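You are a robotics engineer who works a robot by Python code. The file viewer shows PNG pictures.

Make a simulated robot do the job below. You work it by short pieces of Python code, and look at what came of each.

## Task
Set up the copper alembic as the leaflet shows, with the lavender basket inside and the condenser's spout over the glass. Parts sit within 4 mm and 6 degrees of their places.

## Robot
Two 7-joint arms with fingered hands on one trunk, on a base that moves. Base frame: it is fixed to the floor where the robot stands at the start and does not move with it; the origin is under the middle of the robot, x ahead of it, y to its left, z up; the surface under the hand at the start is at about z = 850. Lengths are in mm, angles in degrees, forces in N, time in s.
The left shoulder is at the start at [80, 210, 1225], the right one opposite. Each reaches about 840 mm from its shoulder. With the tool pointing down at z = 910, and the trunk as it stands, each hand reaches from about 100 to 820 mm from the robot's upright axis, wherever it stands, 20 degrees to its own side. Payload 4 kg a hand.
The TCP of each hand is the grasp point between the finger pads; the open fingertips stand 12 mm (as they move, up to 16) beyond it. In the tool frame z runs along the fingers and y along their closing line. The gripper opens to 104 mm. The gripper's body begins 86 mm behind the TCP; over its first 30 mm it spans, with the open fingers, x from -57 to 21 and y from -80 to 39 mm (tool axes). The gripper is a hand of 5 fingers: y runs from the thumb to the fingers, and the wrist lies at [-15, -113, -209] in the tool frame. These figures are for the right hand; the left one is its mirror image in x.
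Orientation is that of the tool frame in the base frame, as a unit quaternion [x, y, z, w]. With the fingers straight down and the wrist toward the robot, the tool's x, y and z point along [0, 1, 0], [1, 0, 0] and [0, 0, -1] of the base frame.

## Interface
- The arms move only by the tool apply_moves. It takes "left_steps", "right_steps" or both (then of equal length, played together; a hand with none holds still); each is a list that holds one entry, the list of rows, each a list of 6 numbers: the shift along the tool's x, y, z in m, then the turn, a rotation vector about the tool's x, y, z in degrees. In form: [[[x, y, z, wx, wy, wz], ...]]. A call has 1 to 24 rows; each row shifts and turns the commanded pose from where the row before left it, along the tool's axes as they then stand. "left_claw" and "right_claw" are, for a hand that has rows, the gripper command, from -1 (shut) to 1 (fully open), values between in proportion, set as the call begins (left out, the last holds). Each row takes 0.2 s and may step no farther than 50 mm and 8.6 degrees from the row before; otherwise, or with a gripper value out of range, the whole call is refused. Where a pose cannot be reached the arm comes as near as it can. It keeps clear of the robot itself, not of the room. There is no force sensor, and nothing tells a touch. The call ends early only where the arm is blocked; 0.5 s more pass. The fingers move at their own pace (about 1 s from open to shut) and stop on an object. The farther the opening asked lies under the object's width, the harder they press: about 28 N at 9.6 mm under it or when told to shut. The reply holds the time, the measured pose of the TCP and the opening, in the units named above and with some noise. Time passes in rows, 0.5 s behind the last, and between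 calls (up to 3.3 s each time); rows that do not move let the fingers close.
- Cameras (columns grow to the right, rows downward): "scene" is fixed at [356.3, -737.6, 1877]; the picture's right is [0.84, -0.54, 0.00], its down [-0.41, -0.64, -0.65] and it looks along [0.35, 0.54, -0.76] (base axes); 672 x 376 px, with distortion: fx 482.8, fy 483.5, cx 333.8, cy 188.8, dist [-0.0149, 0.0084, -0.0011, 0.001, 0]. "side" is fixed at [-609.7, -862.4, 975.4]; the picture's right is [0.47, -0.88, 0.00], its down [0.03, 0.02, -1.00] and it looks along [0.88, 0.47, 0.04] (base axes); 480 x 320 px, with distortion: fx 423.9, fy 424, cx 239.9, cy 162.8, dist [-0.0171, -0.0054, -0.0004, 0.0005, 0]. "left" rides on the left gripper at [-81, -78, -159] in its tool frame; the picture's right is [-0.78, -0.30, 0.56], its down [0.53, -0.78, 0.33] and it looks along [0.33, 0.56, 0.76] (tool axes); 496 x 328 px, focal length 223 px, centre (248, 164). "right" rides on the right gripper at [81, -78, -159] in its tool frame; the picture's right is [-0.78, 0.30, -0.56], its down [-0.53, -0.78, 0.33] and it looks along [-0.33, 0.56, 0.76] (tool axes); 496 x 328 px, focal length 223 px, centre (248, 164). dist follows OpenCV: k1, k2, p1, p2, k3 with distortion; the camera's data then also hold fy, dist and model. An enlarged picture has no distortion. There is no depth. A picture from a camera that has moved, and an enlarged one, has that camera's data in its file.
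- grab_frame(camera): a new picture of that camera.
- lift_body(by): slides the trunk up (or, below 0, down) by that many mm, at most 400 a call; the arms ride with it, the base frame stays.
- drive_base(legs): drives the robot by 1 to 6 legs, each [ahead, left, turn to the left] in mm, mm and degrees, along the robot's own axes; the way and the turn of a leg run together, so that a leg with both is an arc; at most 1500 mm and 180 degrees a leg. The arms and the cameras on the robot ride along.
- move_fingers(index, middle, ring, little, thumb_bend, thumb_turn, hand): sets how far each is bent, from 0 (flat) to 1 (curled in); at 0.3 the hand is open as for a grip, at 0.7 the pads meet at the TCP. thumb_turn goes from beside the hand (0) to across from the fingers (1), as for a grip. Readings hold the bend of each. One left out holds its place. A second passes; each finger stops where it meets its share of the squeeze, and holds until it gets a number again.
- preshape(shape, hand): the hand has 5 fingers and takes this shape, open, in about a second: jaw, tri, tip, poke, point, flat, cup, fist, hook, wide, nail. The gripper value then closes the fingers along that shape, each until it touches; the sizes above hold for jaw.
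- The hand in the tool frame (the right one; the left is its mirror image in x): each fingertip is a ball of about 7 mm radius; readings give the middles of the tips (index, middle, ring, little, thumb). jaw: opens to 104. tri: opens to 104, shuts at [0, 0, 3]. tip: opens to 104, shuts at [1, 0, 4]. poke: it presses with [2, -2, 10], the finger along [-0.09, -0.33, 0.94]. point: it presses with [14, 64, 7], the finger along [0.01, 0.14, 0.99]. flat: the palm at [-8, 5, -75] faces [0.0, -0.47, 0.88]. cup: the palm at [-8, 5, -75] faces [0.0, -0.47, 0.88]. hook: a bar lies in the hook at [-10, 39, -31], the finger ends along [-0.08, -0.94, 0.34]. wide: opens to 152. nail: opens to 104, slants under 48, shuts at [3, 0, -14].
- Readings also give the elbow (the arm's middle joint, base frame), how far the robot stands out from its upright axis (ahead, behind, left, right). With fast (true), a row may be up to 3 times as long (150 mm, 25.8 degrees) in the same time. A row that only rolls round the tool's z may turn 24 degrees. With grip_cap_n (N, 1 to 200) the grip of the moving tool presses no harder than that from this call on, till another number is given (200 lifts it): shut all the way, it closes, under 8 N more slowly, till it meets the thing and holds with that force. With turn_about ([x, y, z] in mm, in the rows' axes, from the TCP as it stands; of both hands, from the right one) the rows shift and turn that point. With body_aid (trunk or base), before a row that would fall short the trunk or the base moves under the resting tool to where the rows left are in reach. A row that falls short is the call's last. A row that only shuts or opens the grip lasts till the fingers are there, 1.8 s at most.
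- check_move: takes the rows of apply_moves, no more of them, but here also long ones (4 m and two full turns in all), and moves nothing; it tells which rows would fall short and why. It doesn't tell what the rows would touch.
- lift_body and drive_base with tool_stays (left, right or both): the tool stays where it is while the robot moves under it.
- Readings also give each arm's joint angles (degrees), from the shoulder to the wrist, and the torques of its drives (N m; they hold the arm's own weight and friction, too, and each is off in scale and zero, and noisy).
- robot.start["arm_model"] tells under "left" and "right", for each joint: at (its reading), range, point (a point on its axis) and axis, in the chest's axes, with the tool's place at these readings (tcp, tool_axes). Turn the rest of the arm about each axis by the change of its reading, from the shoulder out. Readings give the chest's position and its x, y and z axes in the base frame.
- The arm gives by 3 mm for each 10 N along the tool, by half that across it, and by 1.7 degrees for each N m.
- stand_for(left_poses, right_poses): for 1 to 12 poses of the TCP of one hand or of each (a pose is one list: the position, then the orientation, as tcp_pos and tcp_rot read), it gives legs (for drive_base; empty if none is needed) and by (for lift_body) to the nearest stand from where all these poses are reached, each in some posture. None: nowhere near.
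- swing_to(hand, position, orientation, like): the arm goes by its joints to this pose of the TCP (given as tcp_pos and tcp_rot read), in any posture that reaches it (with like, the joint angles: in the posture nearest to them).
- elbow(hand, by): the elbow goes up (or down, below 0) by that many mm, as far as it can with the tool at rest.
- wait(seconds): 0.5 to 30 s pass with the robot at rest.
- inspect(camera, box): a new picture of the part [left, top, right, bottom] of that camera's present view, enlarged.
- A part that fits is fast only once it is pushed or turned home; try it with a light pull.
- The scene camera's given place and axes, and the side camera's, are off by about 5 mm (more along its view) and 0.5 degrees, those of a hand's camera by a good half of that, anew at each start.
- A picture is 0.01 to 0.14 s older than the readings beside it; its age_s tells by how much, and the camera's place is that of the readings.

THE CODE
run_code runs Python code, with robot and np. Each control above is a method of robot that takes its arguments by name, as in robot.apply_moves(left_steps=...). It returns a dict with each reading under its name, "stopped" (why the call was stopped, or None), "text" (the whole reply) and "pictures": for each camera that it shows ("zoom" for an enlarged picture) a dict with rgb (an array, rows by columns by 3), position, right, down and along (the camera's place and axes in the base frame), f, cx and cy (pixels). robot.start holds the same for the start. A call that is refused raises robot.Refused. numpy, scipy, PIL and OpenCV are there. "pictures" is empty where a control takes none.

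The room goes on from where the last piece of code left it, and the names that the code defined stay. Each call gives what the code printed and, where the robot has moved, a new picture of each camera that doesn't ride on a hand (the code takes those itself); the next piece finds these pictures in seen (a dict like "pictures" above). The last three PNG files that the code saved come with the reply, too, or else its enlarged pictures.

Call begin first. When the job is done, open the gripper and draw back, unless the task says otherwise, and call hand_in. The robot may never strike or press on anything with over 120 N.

Request:
begin()

```text
The code runs in /workdir/runs/start0.
t: 0.0
left_tcp_pos: [480.9, 90.5, 1087.6]
left_tcp_rot: [0.707, 0.707, 0.0, -0.001]
left_finger_gap: 103.8
left_shape: jaw
left_bend: [0.3, 0.3, 0.3, 0.3, 0.3, 0.97]
left_fingertips: [[-6.1, 58.1, 2.7], [11.6, 58.9, 4.9], [28.7, 59.9, 0.1], [43.0, 56.4, -19.1], [-0.2, -58.9, 2.1]]
left_joint angles: [-41.9, 52.6, 26.1, 110.1, -35.1, -115.3, -9.4]
left_joint torques: [-0.21, 9.92, -1.65, 2.16, 0.18, 0.78, 0.04]
left_elbow: [243.6, 52.1, 1029.2]
right_tcp_pos: [458.7, -317.0, 1145.3]
right_tcp_rot: [0.707, 0.707, 0.0, -0.001]
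right_finger_gap: 103.7
right_shape: jaw
right_bend: [0.3, 0.3, 0.3, 0.3, 0.3, 0.97]
right_fingertips: [[5.5, 57.8, 2.1], [-11.1, 58.6, 4.1], [-28.0, 58.9, -0.6], [-43.1, 57.7, -19.4], [0.3, -59.7, 1.8]]
right_joint angles: [54.0, 67.9, -33.1, 108.6, 54.9, -115.4, 19.6]
right_joint torques: [-0.4, 9.61, 3.22, 0.71, -0.17, 0.88, -0.02]
right_elbow: [229.3, -435.3, 1099.1]
trunk travel left (down, up): [-600.0, 240.0]
robot x, y, heading: [-0.2, 1.6, -0.1]
stands out: [556.0, 270.0, 300.0, 511.0]
chest position: [2.6, -1.1, 1224.7]
chest axes: [[1.0, 0.0, -0.0025], [0.0, 1.0, 0.0013], [0.0025, -0.0013, 1.0]]
at 0 s; pictures: scene, side
```

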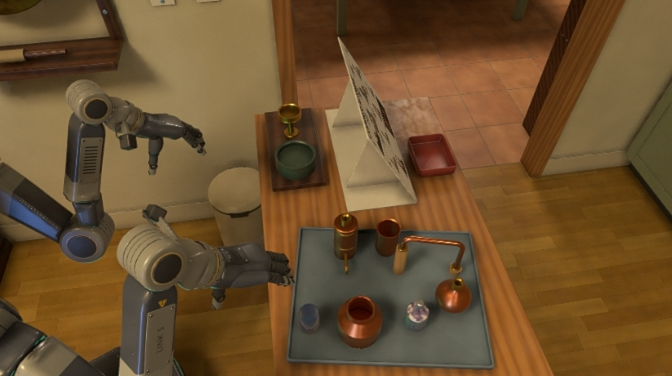

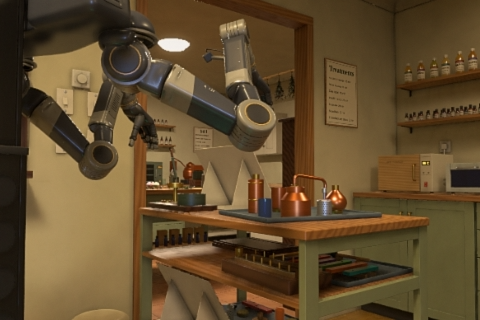

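```python
from PIL import Image
print(robot.start.keys())
print(robot.start['arm_model'])
def save(p,name,scale=1):
    im=Image.fromarray(np.asarray(p['rgb']).astype('uint8'))
    if scale!=1: im=im.resize((int(im.width*scale),int(im.height*scale)),Image.LANCZOS)
    im.save(name)
r=robot.inspect(camera='scene',box=[280,190,500,376]); save(r['pictures']['zoom'],'a.png')
print({k:v for k,v in r['pictures']['zoom'].items() if k!='rgb'}, r['pictures']['zoom']['rgb'].shape)
r=robot.grab_frame(camera='left'); save(r['pictures']['left'],'b.png',2)
r=robot.grab_frame(camera='right'); save(r['pictures']['right'],'c.png',2)
print({k:v for k,v in r['pictures']['right'].items() if k!='rgb'})
```

```text
dict_keys(['stopped', 'text', 't', 'left_tcp_pos', 'left_tcp_rot', 'left_finger_gap', 'left_shape', 'left_bend', 'left_fingertips', 'left_joint angles', 'left_joint torques', 'left_elbow', 'right_tcp_pos', 'right_tcp_rot', 'right_finger_gap', 'right_shape', 'right_bend', 'right_fingertips', 'right_joint angles', 'right_joint torques', 'right_elbow', 'trunk travel left (down, up)', 'robot x, y, heading', 'stands out', 'chest position', 'chest axes', 'pictures', 'arm_model'])
{'left': {'at': [-41.86, 52.58, 26.07, 110.06, -35.08, -115.28, -9.36], 'range': [[-107.0, 107.0], [-66.0, 124.0], [-147.0, 147.0], [2.0, 147.0], [-164.0, 164.0], [-115.0, 115.0], [-172.0, 172.0]], 'point': [[76.8, 211.6, 70.0], [77.0, 211.5, 0.0], [130.3, 163.8, -54.5], [240.9, 53.0, -195.9], [268.4, 77.5, -105.0], [360.6, 107.7, 74.4], [403.0, 107.6, 18.7]], 'axis': [[-0.0025, 0.0013, 1.0], [-0.6673, -0.7448, -0.0007], [-0.593, 0.5308, 0.6055], [-0.4015, -0.8467, 0.3491], [-0.4522, -0.1482, -0.8795], [0.1293, -0.9866, 0.0998], [-0.6049, 0.0013, 0.7963]], 'slides': [False, False, False, False, False, False, False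], 'tcp': [474.9, 92.4, -134.4], 'tool_axes': [[0.0002, 1.0, -0.0015], [1.0, -0.0002, 0.0038], [0.0038, -0.0015, -1.0]]}, 'right': {'at': [53.95, 67.92, -33.13, 108.58, 54.92, -115.39, 19.57], 'range': [[-107.0, 107.0], [-66.0, 124.0], [-147.0, 147.0], [2.0, 147.0], [-164.0, 164.0], [-115.0, 115.0], [-172.0, 172.0]], 'point': [[76.8, -208.4, 70.6], [77.0, -208.5, 0.6], [126.1, -275.9, -33.1], [228.3, -434.7, -127.1], [254.2, -391.8, -42.8], [339.6, -329.9, 131.9], [381.9, -330.0, 76.1]], 'axis': [[0.0025, -0.0013, -1.0], [-0.8085, -0.5885, -0.0013], [0.5462, -0.7497, -0.3736], [-0.5575, -0.6582, 0.5059], [0.4186, 0.3034, 0.856], [0.2664, -0.9421, 0.2037], [0.6049, -0.0011, -0.7963]], 'slides': [False, False, False, False, False, False, False], 'tcp': [453.8, -315.2, -76.9], 'tool_axes': [[0.0003, 1.0, -0.0012], [1.0, -0.0003, 0.0038], [0.0038, -0.0012, -1.0]]}}
{'position': array([ 356.3, -737.6, 1877. ]), 'right': array([ 0.8404, -0.542 ,  0.    ]), 'down': array([-0.4134, -0.6409, -0.6468]), 'along': array([ 0.3506,  0.5436, -0.7626]), 'f': 977.5, 'cx': 221.9, 'cy': -2.6, 'age_s': 0.121} (378, 672, 3)
{'position': array([ 379.2, -237.4, 1305.9]), 'right': array([ 0.2978, -0.7763,  0.5554]), 'down': array([-0.7769, -0.5352, -0.3316]), 'along': array([ 0.5547, -0.3328, -0.7626]), 'f': 223.0, 'cx': 248.0, 'cy': 164.0, 'age_s': 0.139}
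at 0 s; pictures: a.png, b.png, c.png
```

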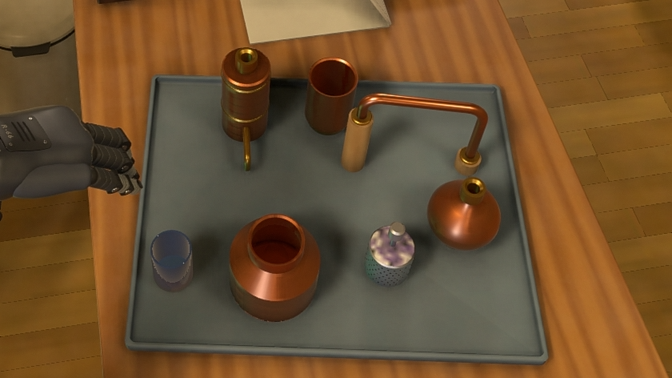

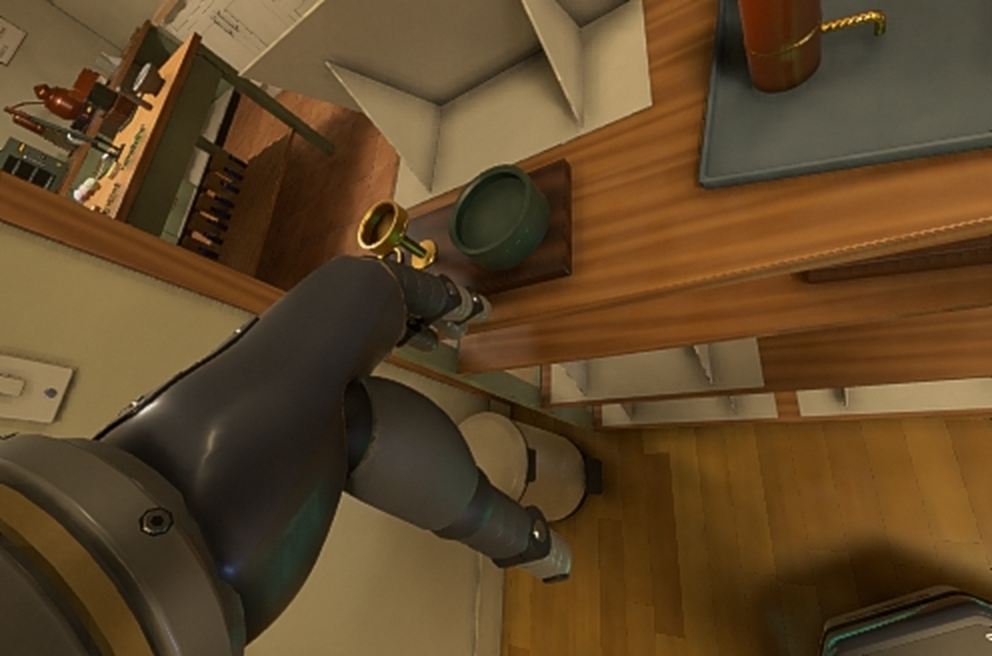

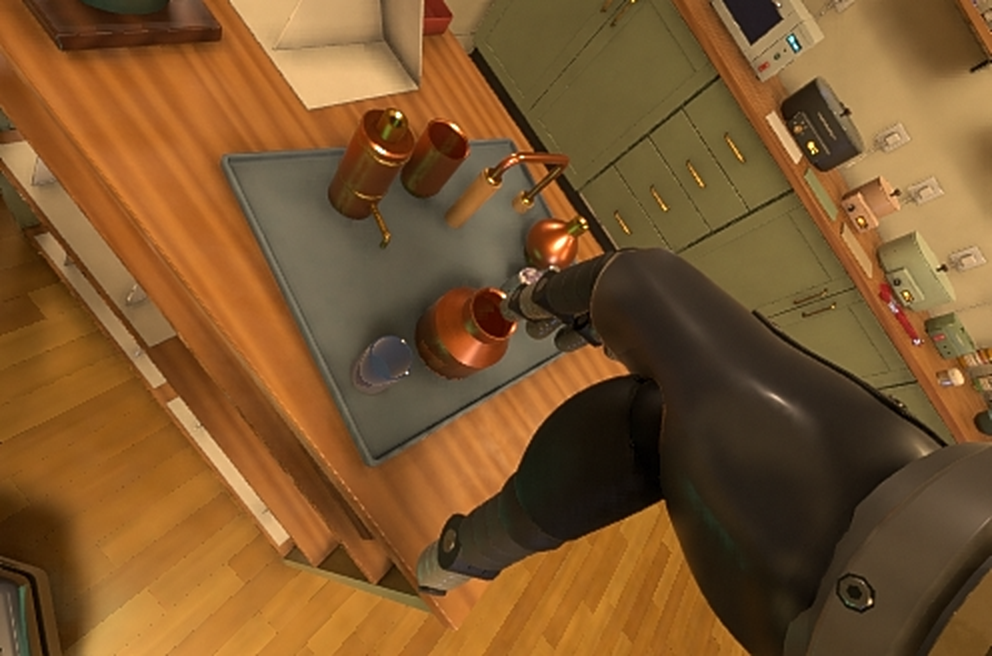

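```python
r=robot.inspect(camera='scene',box=[310,30,440,215]); save(r['pictures']['zoom'],'a.png',2)
print(r['pictures']['zoom']['rgb'].shape)
r=robot.inspect(camera='side',box=[230,155,370,235]); save(r['pictures']['zoom'],'b.png',2)
r=robot.inspect(camera='side',box=[130,130,270,330]); save(r['pictures']['zoom'],'c.png',2)
print({k:v for k,v in robot.start['pictures']['scene'].items() if k!='rgb'})
print({k:v for k,v in robot.start['pictures']['side'].items() if k!='rgb'})
```

```text
(378, 672, 3)
Traceback (most recent call last):
  File "code2", line 5, in <module>
    r=robot.inspect(camera='side',box=[130,130,270,330]); save(r['pictures']['zoom'],'c.png',2)
Refused: 330 is not a number from 0 to 320
at 0 s; pictures: a.png, b.png
```

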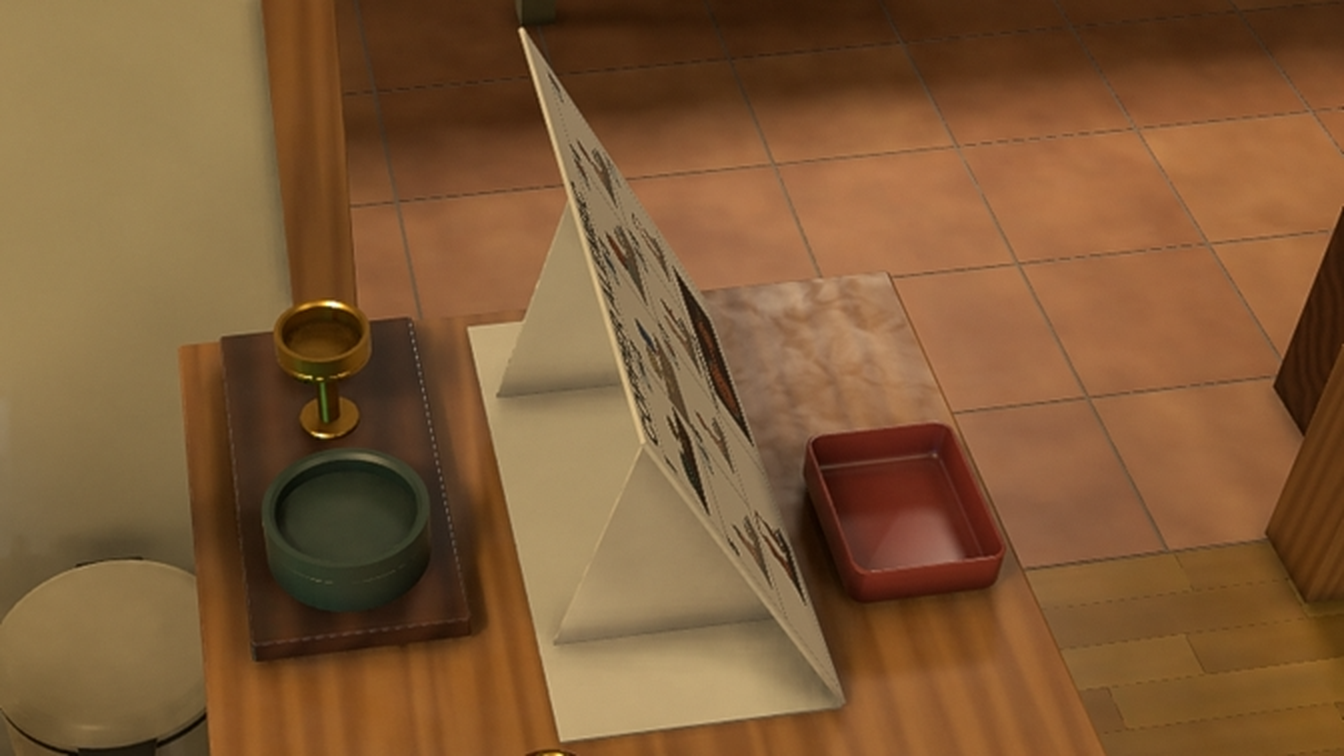

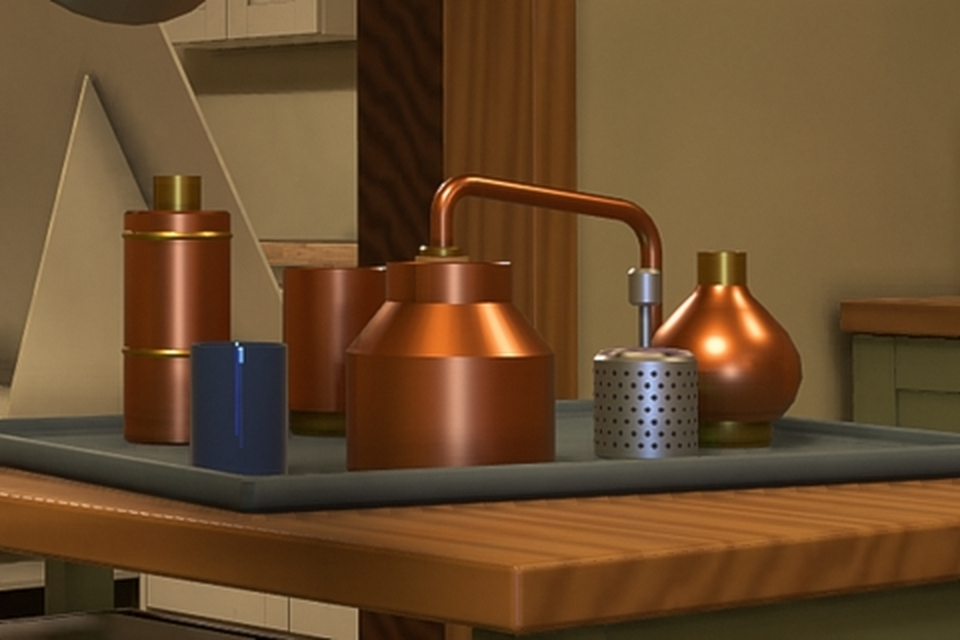

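```python
import cv2
from scipy.spatial.transform import Rotation as Rot
np.set_printoptions(precision=1,suppress=True,linewidth=160)
def ray(p,u,v):
    f=p['f']; fy=p.get('fy',f)
    if 'dist' in p and p['dist'] is not None:
        K=np.array([[f,0,p['cx']],[0,fy,p['cy']],[0,0,1.]])
        x,y=cv2.undistortPoints(np.array([[[u,v]]],float),K,np.array(p['dist'],float))[0,0]
    else: x,y=(u-p['cx'])/f,(v-p['cy'])/fy
    d=np.array(p['along'])+x*np.array(p['right'])+y*np.array(p['down'])
    return np.array(p['position'],float),d/np.linalg.norm(d)
def onz(p,u,v,z):
    o,d=ray(p,u,v); return o+d*(z-o[2])/d[2]
def proj(p,X):
    X=np.atleast_2d(np.array(X,float))-np.array(p['position'])
    c=np.stack([X@np.array(p['right']),X@np.array(p['down']),X@np.array(p['along'])],1)
    x=c[:,0]/c[:,2];y=c[:,1]/c[:,2]
    if 'dist' in p and p['dist'] is not None:
        k1,k2,p1,p2,k3=p['dist']; r2=x*x+y*y; s=1+k1*r2+k2*r2**2+k3*r2**3
        x,y=x*s+2*p1*x*y+p2*(r2+2*x*x), y*s+p1*(r2+2*y*y)+2*p2*x*y
    return np.stack([p['f']*x+p['cx'],p.get('fy',p['f'])*y+p['cy']],1)
def tri(rays):
    A=np.zeros((3,3));b=np.zeros(3)
    for o,d in rays:
        M=np.eye(3)-np.outer(d,d);A+=M;b+=M@o
    X=np.linalg.solve(A,b)
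    return X,[np.linalg.norm(np.cross(X-o,d)) for o,d in rays]
S=robot.start['pictures']['scene']; SD=robot.start['pictures']['side']
print({k:v for k,v in S.items() if k!='rgb'})
for n,(u,v) in dict(tabNL=(255,114),tabFL=(429,97),tabN=(274,375),tabF=(553,375),tray1=(300,228),tray2=(474,232),tray3=(494,367),tray4=(288,361),leaf1=(326,110),leaf2=(348,210),leaf3=(416,202),red=(432,160)).items():
    print(n,onz(S,u,v,850))
r=robot.inspect(camera='scene',box=[310,30,440,215]); Z=r['pictures']['zoom']
for u,v in [(522,28),(645,443),(843,705),(468,327),(562,741)]:
    print(onz(Z,u/2,v/2,850))
print(tri([ray(S,338.5,37),ray(SD,195,150)]))
print(tri([ray(Z,645/2,443/2),ray(SD,254,151)]))
r=robot.inspect(camera='side',box=[130,120,290,240]); save(r['pictures']['zoom'],'c.png',2)
```

```text
{'position': array([ 356.3, -737.6, 1877. ]), 'right': array([ 0.8, -0.5,  0. ]), 'down': array([-0.4, -0.6, -0.6]), 'along': array([ 0.4,  0.5, -0.8]), 'f': 482.8, 'cx': 333.8, 'cy': 188.8, 'fy': 483.5, 'dist': array([-0.,  0., -0.,  0.,  0.]), 'model': 'radial', 'age_s': 0.121}
tabNL [786.1 396.1 850. ]
tabFL [1311.   158.7  850. ]
tabN [ 443.7 -369.2  850. ]
tabF [ 937.7 -688.4  850. ]
tray1 [681.6 -70.3 850. ]
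tray2 [1054.4 -326.1  850. ]
tray3 [ 845.4 -608.3  850. ]
tray4 [ 483.2 -359.1  850. ]
leaf1 [988.2 288.8 850. ]
leaf2 [820.1 -89.  850. ]
leaf3 [ 991.2 -166.6  850. ]
red [1130.9  -68.8  850. ]
[1253.1  620.9  850. ]
[1026.5  106.   850. ]
[ 991.6 -170.2  850. ]
[985.5 289.7 850. ]
[817.3 -93.8 850. ]
(array([1022.9,  261.5, 1114.5]), [np.float64(6.778826816718144), np.float64(6.778826816717937)])
(array([ 871.5, -110.7, 1092. ]), [np.float64(15.844712215982378), np.float64(15.844712215982641)])
at 0 s; pictures: c.png
```

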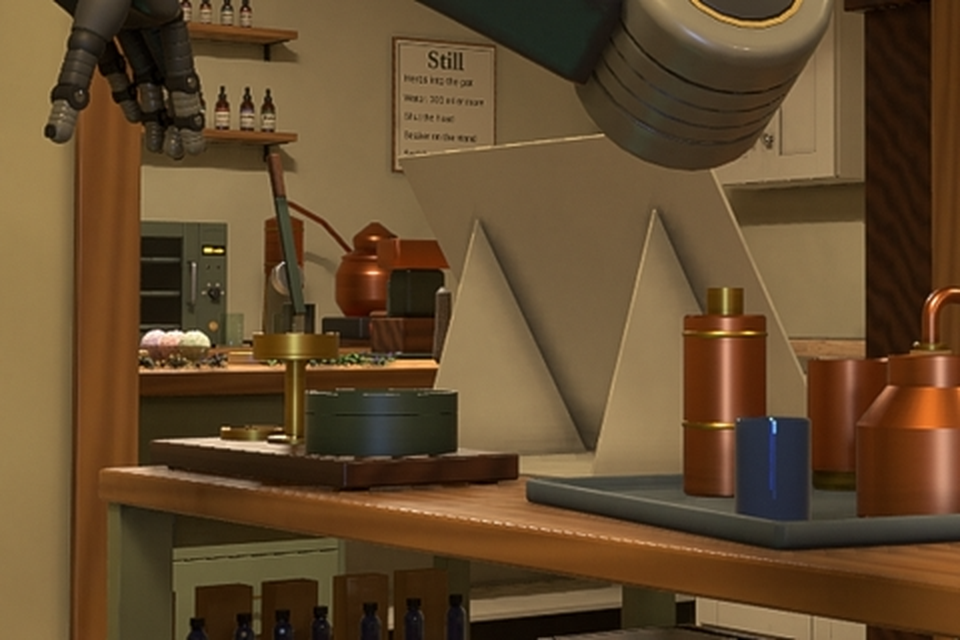

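```python
ang=np.radians(-24.1)
U=np.array([np.cos(ang),np.sin(ang),0]); V=np.array([-np.sin(ang),np.cos(ang),0]); EZ=np.array([0,0,1.])
B0=np.array([991.6,-170.2,850])
# top corner lies in the plane V.X=V.B0
o,d=ray(Z,645/2,443/2); T0=o+d*((B0-o)@V)/(d@V); print(T0,(T0-B0)@U,np.linalg.norm(T0-B0))
up=(T0-B0)/np.linalg.norm(T0-B0); nrm=np.cross(V,up); print(nrm)
o,d=ray(Z,522/2,28/2); T1=o+d*((B0-o)@nrm)/(d@nrm); print(T1,(T1-B0)@V,(T1-B0)@up)
zs=[]
for box in ([320,30,432,93],[320,75,432,138],[330,120,442,183],[340,150,452,213]):
    zs.append(robot.inspect(camera='scene',box=box)['pictures']['zoom'])
print([z['f'] for z in zs])
W,H=430,300;s=3
aa,bb=np.meshgrid(np.arange(W*s)/s-5,H-np.arange(H*s)/s)
P=B0+aa[...,None]*V+bb[...,None]*up
out=np.zeros((H*s,W*s,3),'uint8')
for z in zs:
    uv=proj(z,P.reshape(-1,3)).reshape(H*s,W*s,2).astype('float32')
    im=cv2.remap(z['rgb'],uv[...,0],uv[...,1],cv2.INTER_CUBIC)
    m=(uv[...,0]>1)&(uv[...,0]<670)&(uv[...,1]>1)&(uv[...,1]<376)
    out[m]=im[m]
Image.fromarray(out).save('a.png')
```

```text
[ 855.5 -109.3 1112.1] -149.11195386578905 301.5502595143595
[ 0.8 -0.4  0.5]
[1017.   263.3 1120.3] 406.0857424150582 311.01407554834105
[2893.2, 2897.0, 2895.5, 2895.5]
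at 0 s; pictures: a.png
```

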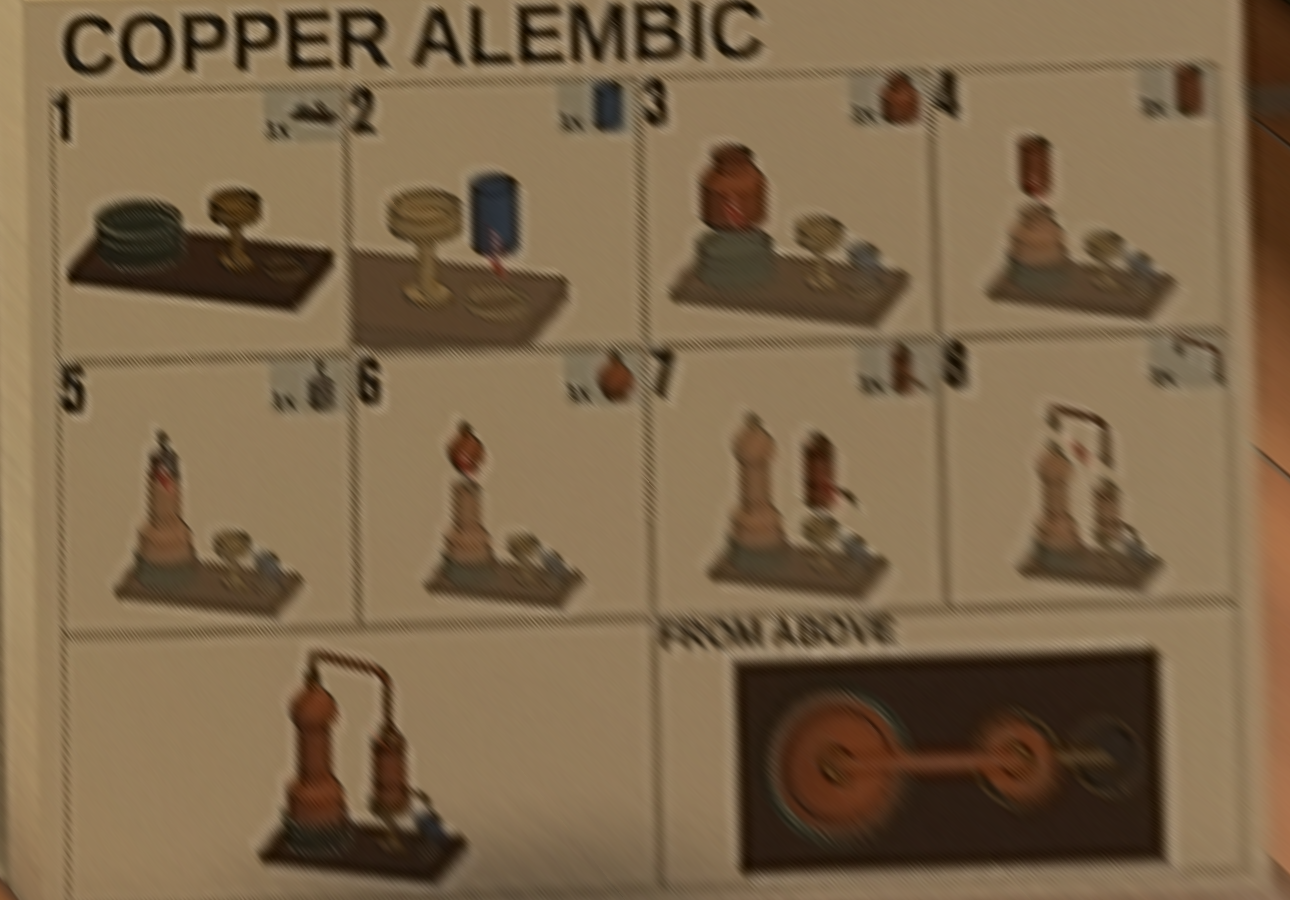

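```python
ZS={}
def zoom(cam,box,name=None,scale=2):
    p=robot.inspect(camera=cam,box=box)['pictures']['zoom']
    if name: save(p,name,scale)
    return p
ZS['s_base']=zoom('scene',[235,95,405,195],'a.png')
ZS['s_t1']=zoom('scene',[325,205,485,295],'b.png')
ZS['s_t2']=zoom('scene',[290,268,480,360],'c.png')
```

```text
at 0 s; pictures: a.png, b.png, c.png
```

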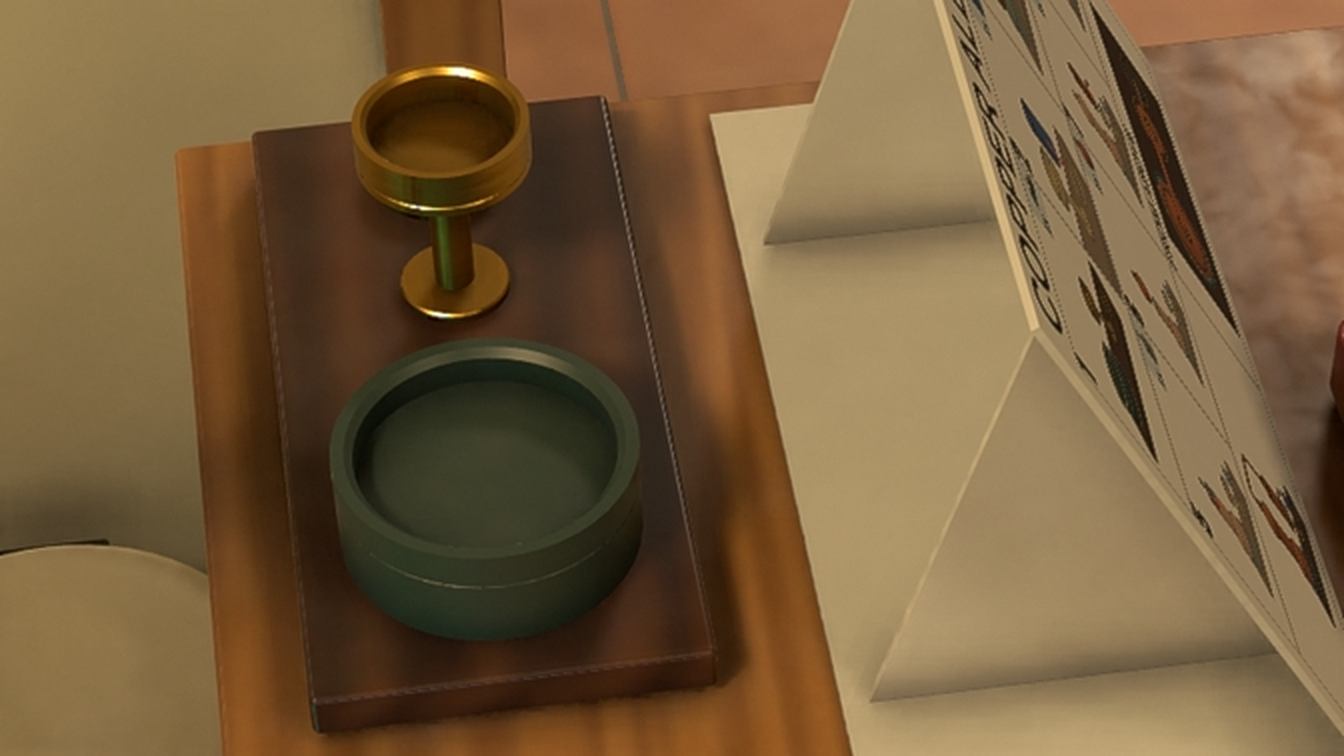

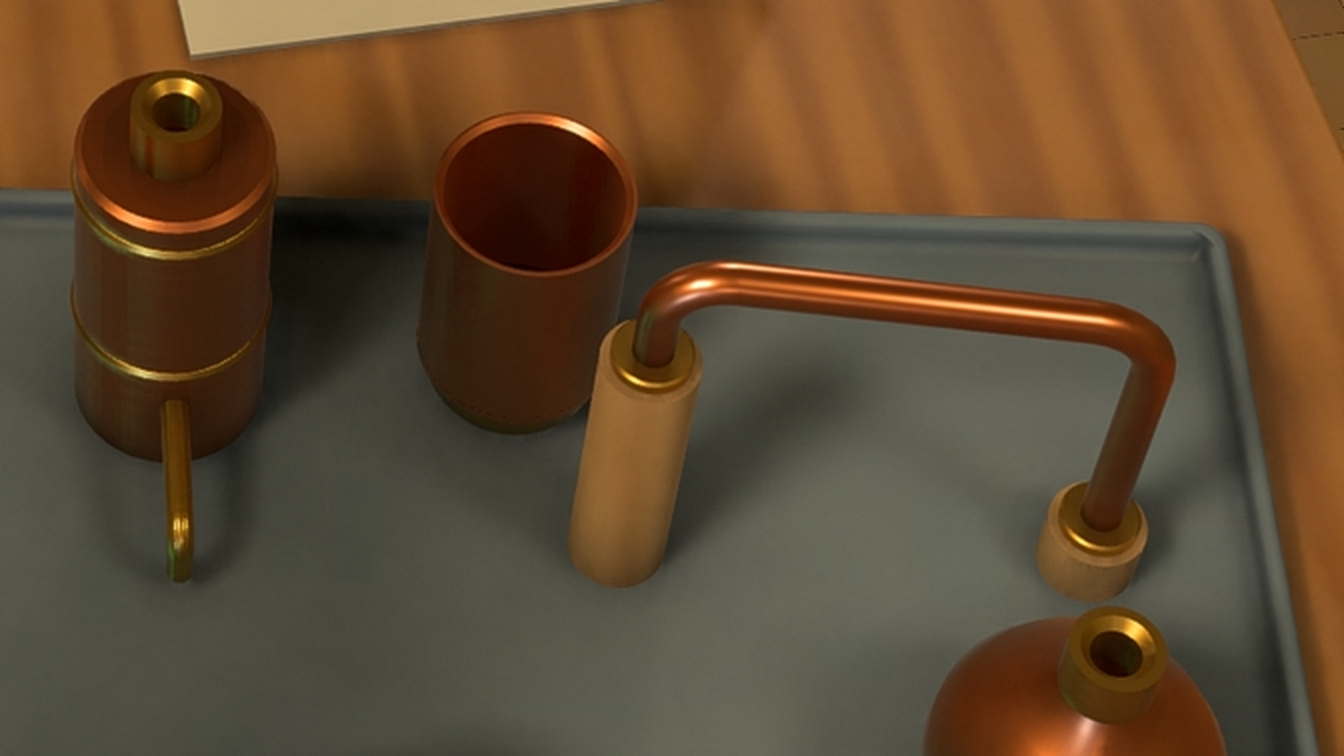

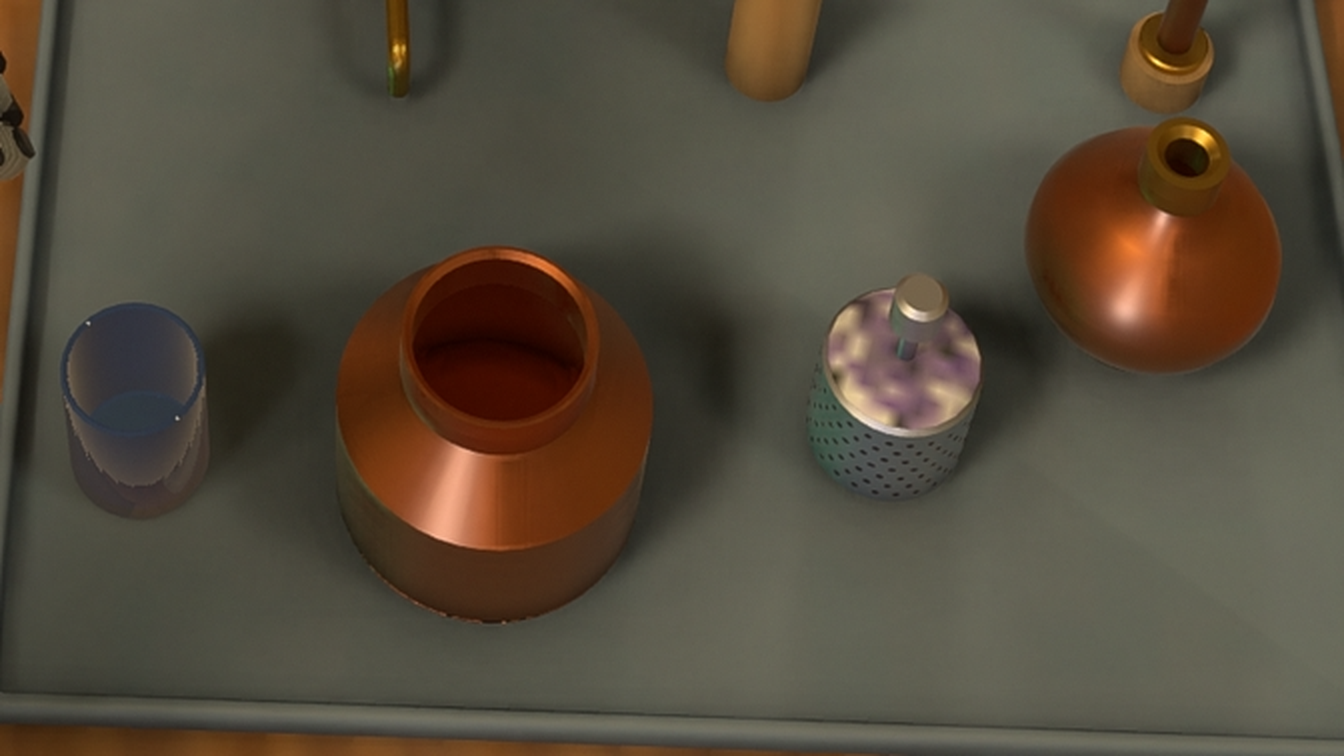

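```python
ZS['d_base']=zoom('side',[145,168,225,221],'a.png')
ZS['d_t1']=zoom('side',[240,172,320,225],'b.png')
ZS['d_t2']=zoom('side',[275,170,355,223],'c.png')
for k,p in ZS.items(): print(k,p['f'],p['cx'],p['cy'],p['rgb'].shape)
```

```text
s_base 1823.9 388.4 354.1 (378, 672, 3)
s_t1 2022.3 37.4 -67.9 (378, 672, 3)
s_t2 1703.0 155.0 -253.5 (378, 672, 3)
d_base 2538.6 569.3 -30.2 (320, 480, 3)
d_t1 2541.3 -0.6 -54.1 (320, 480, 3)
d_t2 2538.6 -210.2 -42.0 (320, 480, 3)
at 0 s; pictures: a.png, b.png, c.png
```

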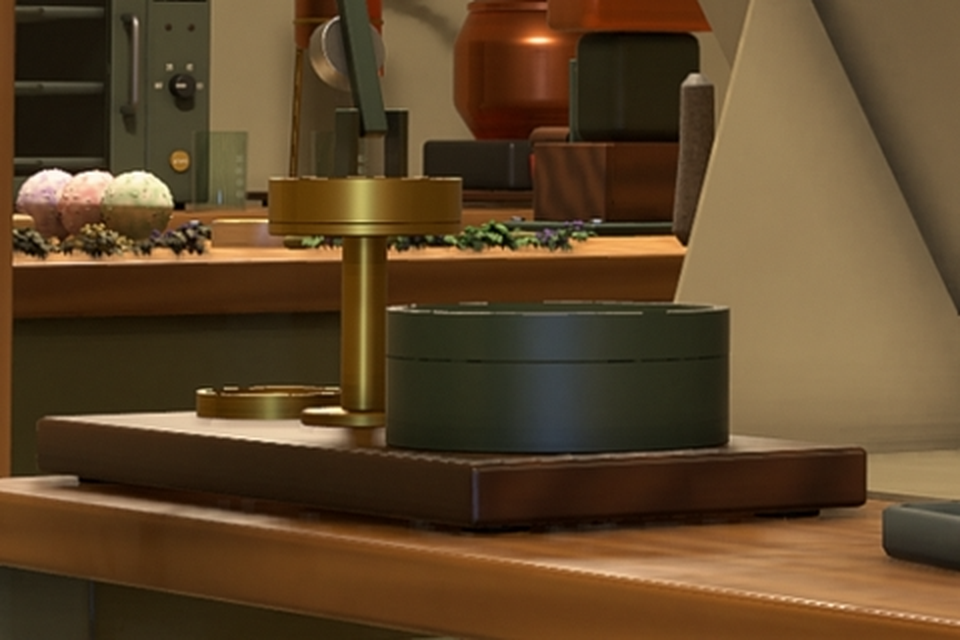

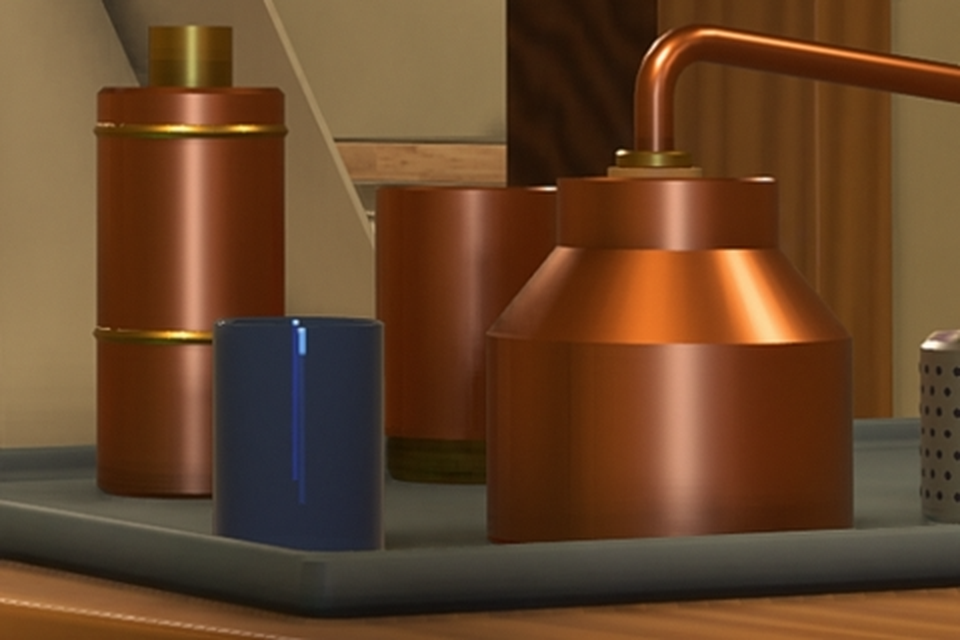

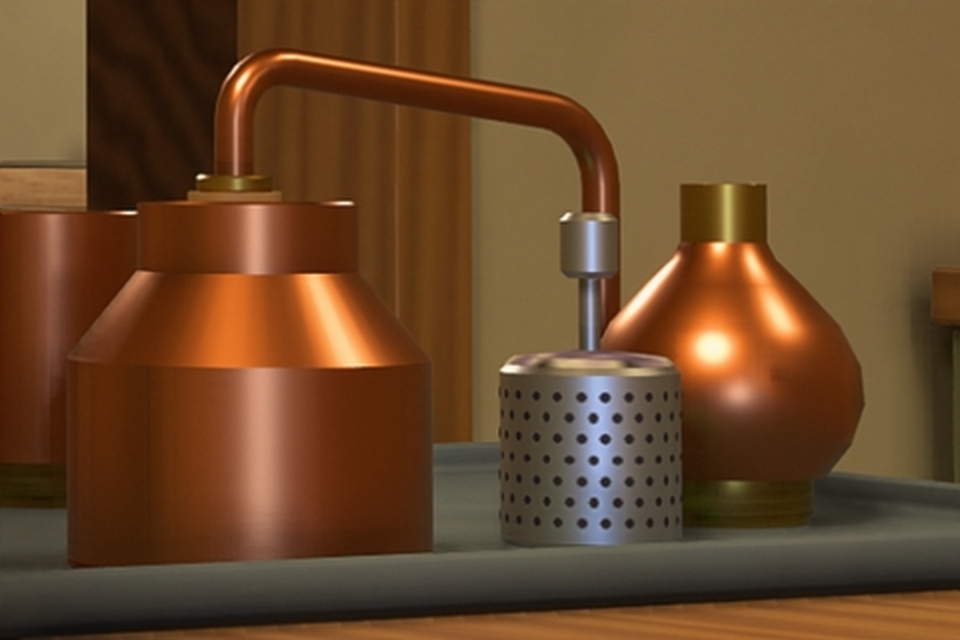

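```python
def R2(k,u,v): return ray(ZS[k],u/2,v/2)
pts=dict(
 burner=(('s_base',485,449),('d_base',558,308)),
 stand=(('s_base',441,123),('d_base',365,178)),
 standfoot=(('s_base',455,279),('d_base',363,411)),
 cond=(('s_t1',177,102),('d_t1',191,26)),
 col=(('s_t1',536,194),('d_t1',467,187)),
 pot=(('s_t2',500,337),('d_t1',667,179)),
 glass=(('s_t2',134,370),('d_t1',300,321)),
 knob=(('s_t2',921,296),('d_t2',589,213)),
 head=(('s_t2',1188,150),('d_t2',724,184)),
 collar1=(('s_t1',654,355),('d_t2',234,175)),
)
P0={}
for n,(a,b) in pts.items():
    X,e=tri([R2(*a),R2(*b)]); P0[n]=X
    o,d=R2(*b); t=(X-o)@d
    dep=(X-o)@ZS[b[0]]['along']
    print(n,X,np.array(e),'side z',(o+d*t)[2],'mm/px side %.4f'%(dep/ZS[b[0]]['f']/2),'scene %.4f'%((X-S['position'])@S['along']/ZS[a[0]]['f']/2))
```

```text
burner [774.9 103.9 919.9] [2.9 2.9] side z 918.6345265651988 mm/px side 0.3297 scene 0.3657
stand [828.8 224.4 962.4] [3.8 3.8] side z 960.5828456353472 mm/px side 0.3506 scene 0.3800
standfoot [829.2 225.3 880.9] [4. 4.] side z 879.0626146635843 mm/px side 0.3501 scene 0.3972
cond [ 740.  -197.5  994.5] [2.3 2.3] side z 993.760551001616 mm/px side 0.2957 scene 0.2722
col [ 828.1 -248.7  945.6] [1.7 1.7] side z 945.1811274503979 mm/px side 0.3059 scene 0.2822
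pot [ 652.2 -382.1  951.5] [0.1 0.1] side z 951.514847796486 mm/px side 0.2630 scene 0.2944
glass [ 563.8 -317.1  916.4] [0.1 0.1] side z 916.4029721077288 mm/px side 0.2535 scene 0.3036
knob [ 766.7 -438.5  947.5] [0.8 0.8] side z 947.392225166519 mm/px side 0.2778 scene 0.2981
head [ 863.4 -448.3  954.6] [2. 2.] side z 954.3058457288471 mm/px side 0.2937 scene 0.3049
collar1 [ 816.9 -314.2  957. ] [1.2 1.2] side z 956.6624045955781 mm/px side 0.2982 scene 0.2703
at 0 s; pictures: none, as the robot has not moved
```

```python
M=np.stack([U,V,EZ])
def T(X): return M@np.array(X,float)     # base -> table axes
def Bs(t): return M.T@np.array(t,float)  # table axes -> base
for n,X in P0.items(): print(n,T(X))
for n,(u,v,z) in dict(wallfloor1=(130,233,0),wallfloor2=(205,224,0),wallfloor0=(20,242,0),bintop=(236,190,300),binbase=(240,240,0),shelf=(115,65,1000),tabNL=(255,114,850),tabN=(274,375,850),tabF=(553,375,850),tabFL=(429,97,850)).items():
    print(n,T(onz(S,u,v,z)))
print(robot.start['text'])
r=robot.grab_frame(camera='side'); save(r['pictures']['side'],'a.png',2.5)
r=robot.grab_frame(camera='scene'); save(r['pictures']['scene'],'b.png',2)
print(r.keys())
```

```text
burner [664.9 411.2 919.9]
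stand [664.9 543.3 962.4]
standfoot [664.9 544.2 880.9]
cond [756.1 121.9 994.5]
col [857.5 111.2 945.6]
pot [751.4 -82.5 951.5]
glass [644.1 -59.3 916.4]
knob [878.9 -87.2 947.5]
head [971.2 -56.7 954.6]
collar1 [873.9  46.7 957. ]
wallfloor1 [-130.4  920.5    0. ]
wallfloor2 [221.7 920.5   0. ]
wallfloor0 [-637.3  944.8    0. ]
bintop [414.5 851.  300. ]
binbase [385.8 802.    0. ]
shelf [ 152.8  798.1 1000. ]
tabNL [555.9 682.6 850. ]
tabN [ 555.8 -155.8  850. ]
tabF [1137.  -245.5  850. ]
tabFL [1131.9  680.2  850. ]
t: 0.0
left_tcp_pos: [480.9, 90.5, 1087.6]
left_tcp_rot: [0.707, 0.707, 0.0, -0.001]
left_finger_gap: 103.8
left_shape: jaw
left_bend: [0.3, 0.3, 0.3, 0.3, 0.3, 0.97]
left_fingertips: [[-6.1, 58.1, 2.7], [11.6, 58.9, 4.9], [28.7, 59.9, 0.1], [43.0, 56.4, -19.1], [-0.2, -58.9, 2.1]]
left_joint angles: [-41.9, 52.6, 26.1, 110.1, -35.1, -115.3, -9.4]
left_joint torques: [-0.21, 9.92, -1.65, 2.16, 0.18, 0.78, 0.04]
left_elbow: [243.6, 52.1, 1029.2]
right_tcp_pos: [458.7, -317.0, 1145.3]
right_tcp_rot: [0.707, 0.707, 0.0, -0.001]
right_finger_gap: 103.7
right_shape: jaw
right_bend: [0.3, 0.3, 0.3, 0.3, 0.3, 0.97]
right_fingertips: [[5.5, 57.8, 2.1], [-11.1, 58.6, 4.1], [-28.0, 58.9, -0.6], [-43.1, 57.7, -19.4], [0.3, -59.7, 1.8]]
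right_joint angles: [54.0, 67.9, -33.1, 108.6, 54.9, -115.4, 19.6]
right_joint torques: [-0.4, 9.61, 3.22, 0.71, -0.17, 0.88, -0.02]
right_elbow: [229.3, -435.3, 1099.1]
trunk travel left (down, up): [-600.0, 240.0]
robot x, y, heading: [-0.2, 1.6, -0.1]
stands out: [556.0, 270.0, 300.0, 511.0]
chest position: [2.6, -1.1, 1224.7]
chest axes: [[1.0, 0.0, -0.0025], [0.0, 1.0, 0.0013], [0.0025, -0.0013, 1.0]]
dict_keys(['stopped', 'text', 'taken', 'pictures'])
at 0 s; pictures: a.png, b.png
```

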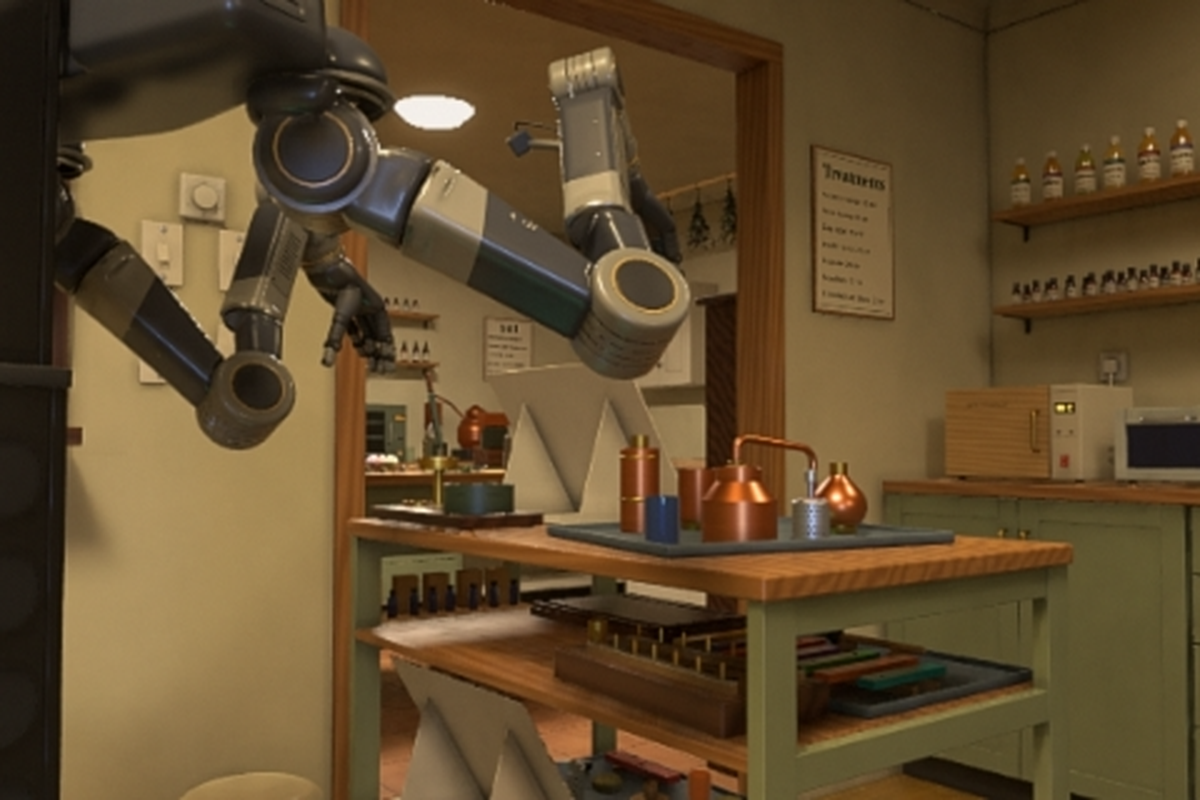

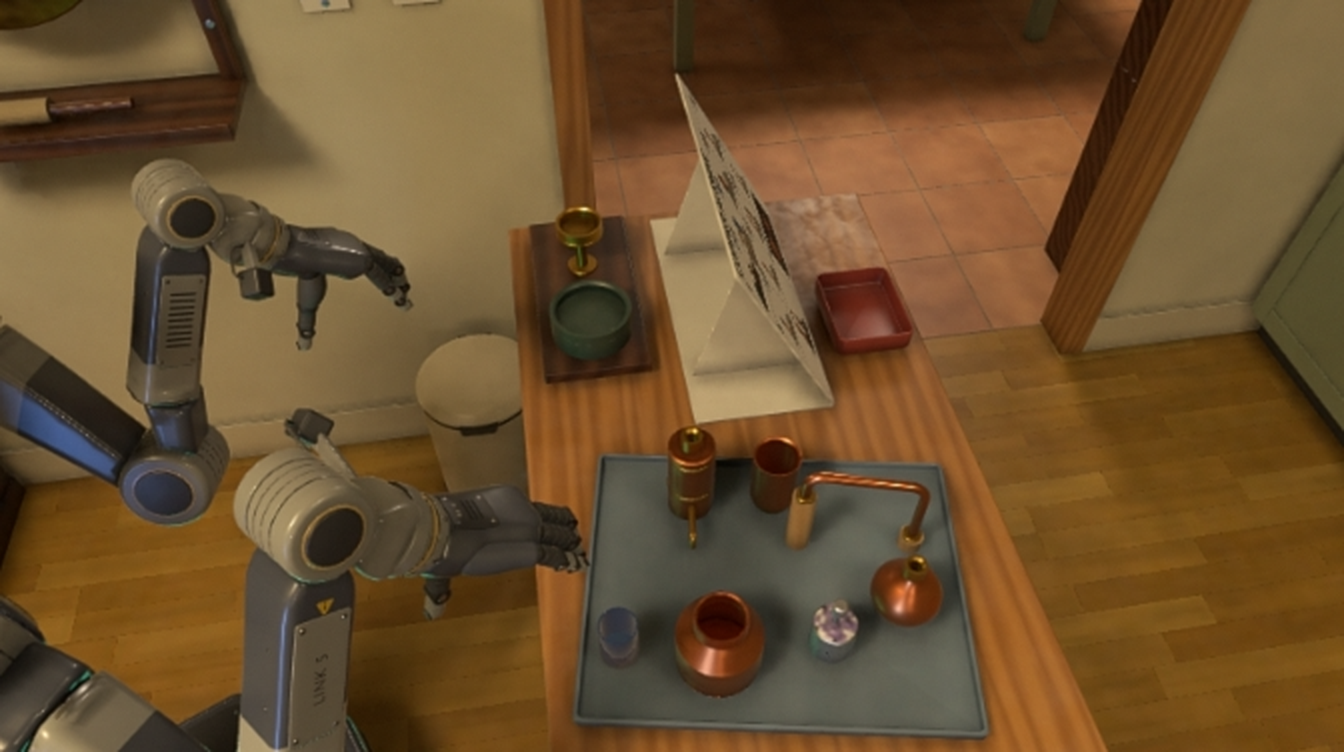

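```python
ST=dict(robot.start)
def upd(r):
    for k,v in r.items():
        if k!='pictures': ST[k]=v
    if r.get('stopped'): print('STOPPED:',r['stopped'])
    return r
def pose(h): return np.array(ST[h+'_tcp_pos'],float),Rot.from_quat(ST[h+'_tcp_rot'])
RT=Rot.from_matrix(M.T)
RD=Rot.from_matrix(np.array([[0,1,0],[1,0,0],[0,0,-1.]]).T)
def ori(yaw=0,pitch=0,roll=0):
    # yaw about vertical from table axis U; pitch about tool x ; roll about tool y
    return RT*Rot.from_euler('z',yaw,degrees=True)*RD*Rot.from_euler('y',roll,degrees=True)*Rot.from_euler('x',pitch,degrees=True)
def rows_to(p0,R0,p1,R1,step=30,astep=6):
    rv=(R0.inv()*R1).as_rotvec()
    n=max(1,int(np.ceil(max(np.linalg.norm(p1-p0)/step,np.degrees(np.linalg.norm(rv))/astep)-1e-6)))
    rows=[]
    for i in range(n):
        Ri=R0*Rot.from_rotvec(rv*i/n)
        rows.append([float(x) for x in list(Ri.inv().apply((p1-p0)/n)/1000)+list(np.degrees(rv/n))])
    return rows
def play(h,rows,claw=None,**kw):
    r=None
    for i in range(0,len(rows),24):
        a={h+'_steps':[rows[i:i+24]]}
        if claw is not None: a[h+'_claw']=claw
        r=upd(robot.apply_moves(**a,**kw))
        if r.get('stopped'): break
    return r
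def goto(h,t,R=None,step=30,astep=6,claw=None,quiet=False,**kw):
    p0,R0=pose(h); R1=R0 if R is None else R
    r=play(h,rows_to(p0,R0,Bs(t),R1,step,astep),claw,**kw)
    if not quiet: show(h)
    return r
def show(h):
    p,R=pose(h); e=((RT.inv()*R)*RD.inv()).as_euler('ZYX',degrees=True)
    print(h,'T',T(p),'yaw/tiltV/tiltU',e,'gap',ST[h+'_finger_gap'],'q',np.array(ST[h+'_joint angles']),'elbow',T(ST[h+'_elbow']))
def showbase():
    x,y,hd=ST['robot x, y, heading']; print('base',T([x,y,0])[:2],hd-np.degrees(ang),'chest z',ST['chest position'][2],'out',ST['stands out'])
def chk(h,t,R=None):
    p0,R0=pose(h); R1=R0 if R is None else R
    r=robot.check_move(**{h+'_steps':[rows_to(p0,R0,Bs(t),R1,100,20)]}); print(r['text']); return r
r=upd(robot.lift_body(by=120)); show('left');show('right');showbase()
pl=robot.grab_frame(camera='left')['pictures']['left']; save(pl,'a.png',2)
pr=robot.grab_frame(camera='right')['pictures']['right']; save(pr,'b.png',2)
```

```text
left T [ 402.8  277.8 1207.4] yaw/tiltV/tiltU [24.   0.2  0.1] gap 103.8 q [ -41.9   52.6   26.   110.   -35.1 -115.3   -9.3] elbow [ 200.9  145.7 1147. ]
right T [ 549.4 -103.4 1263.5] yaw/tiltV/tiltU [24.1  0.1  0.1] gap 103.7 q [  54.1   67.8  -33.2  108.6   55.  -115.3   19.6] elbow [ 387.6 -304.2 1216.5]
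base [-0.8  1.4] 24.0 chest z 1344.7 out [556.0, 270.0, 299.0, 511.0]
at 2 s; pictures: scene, side, a.png, b.png
```

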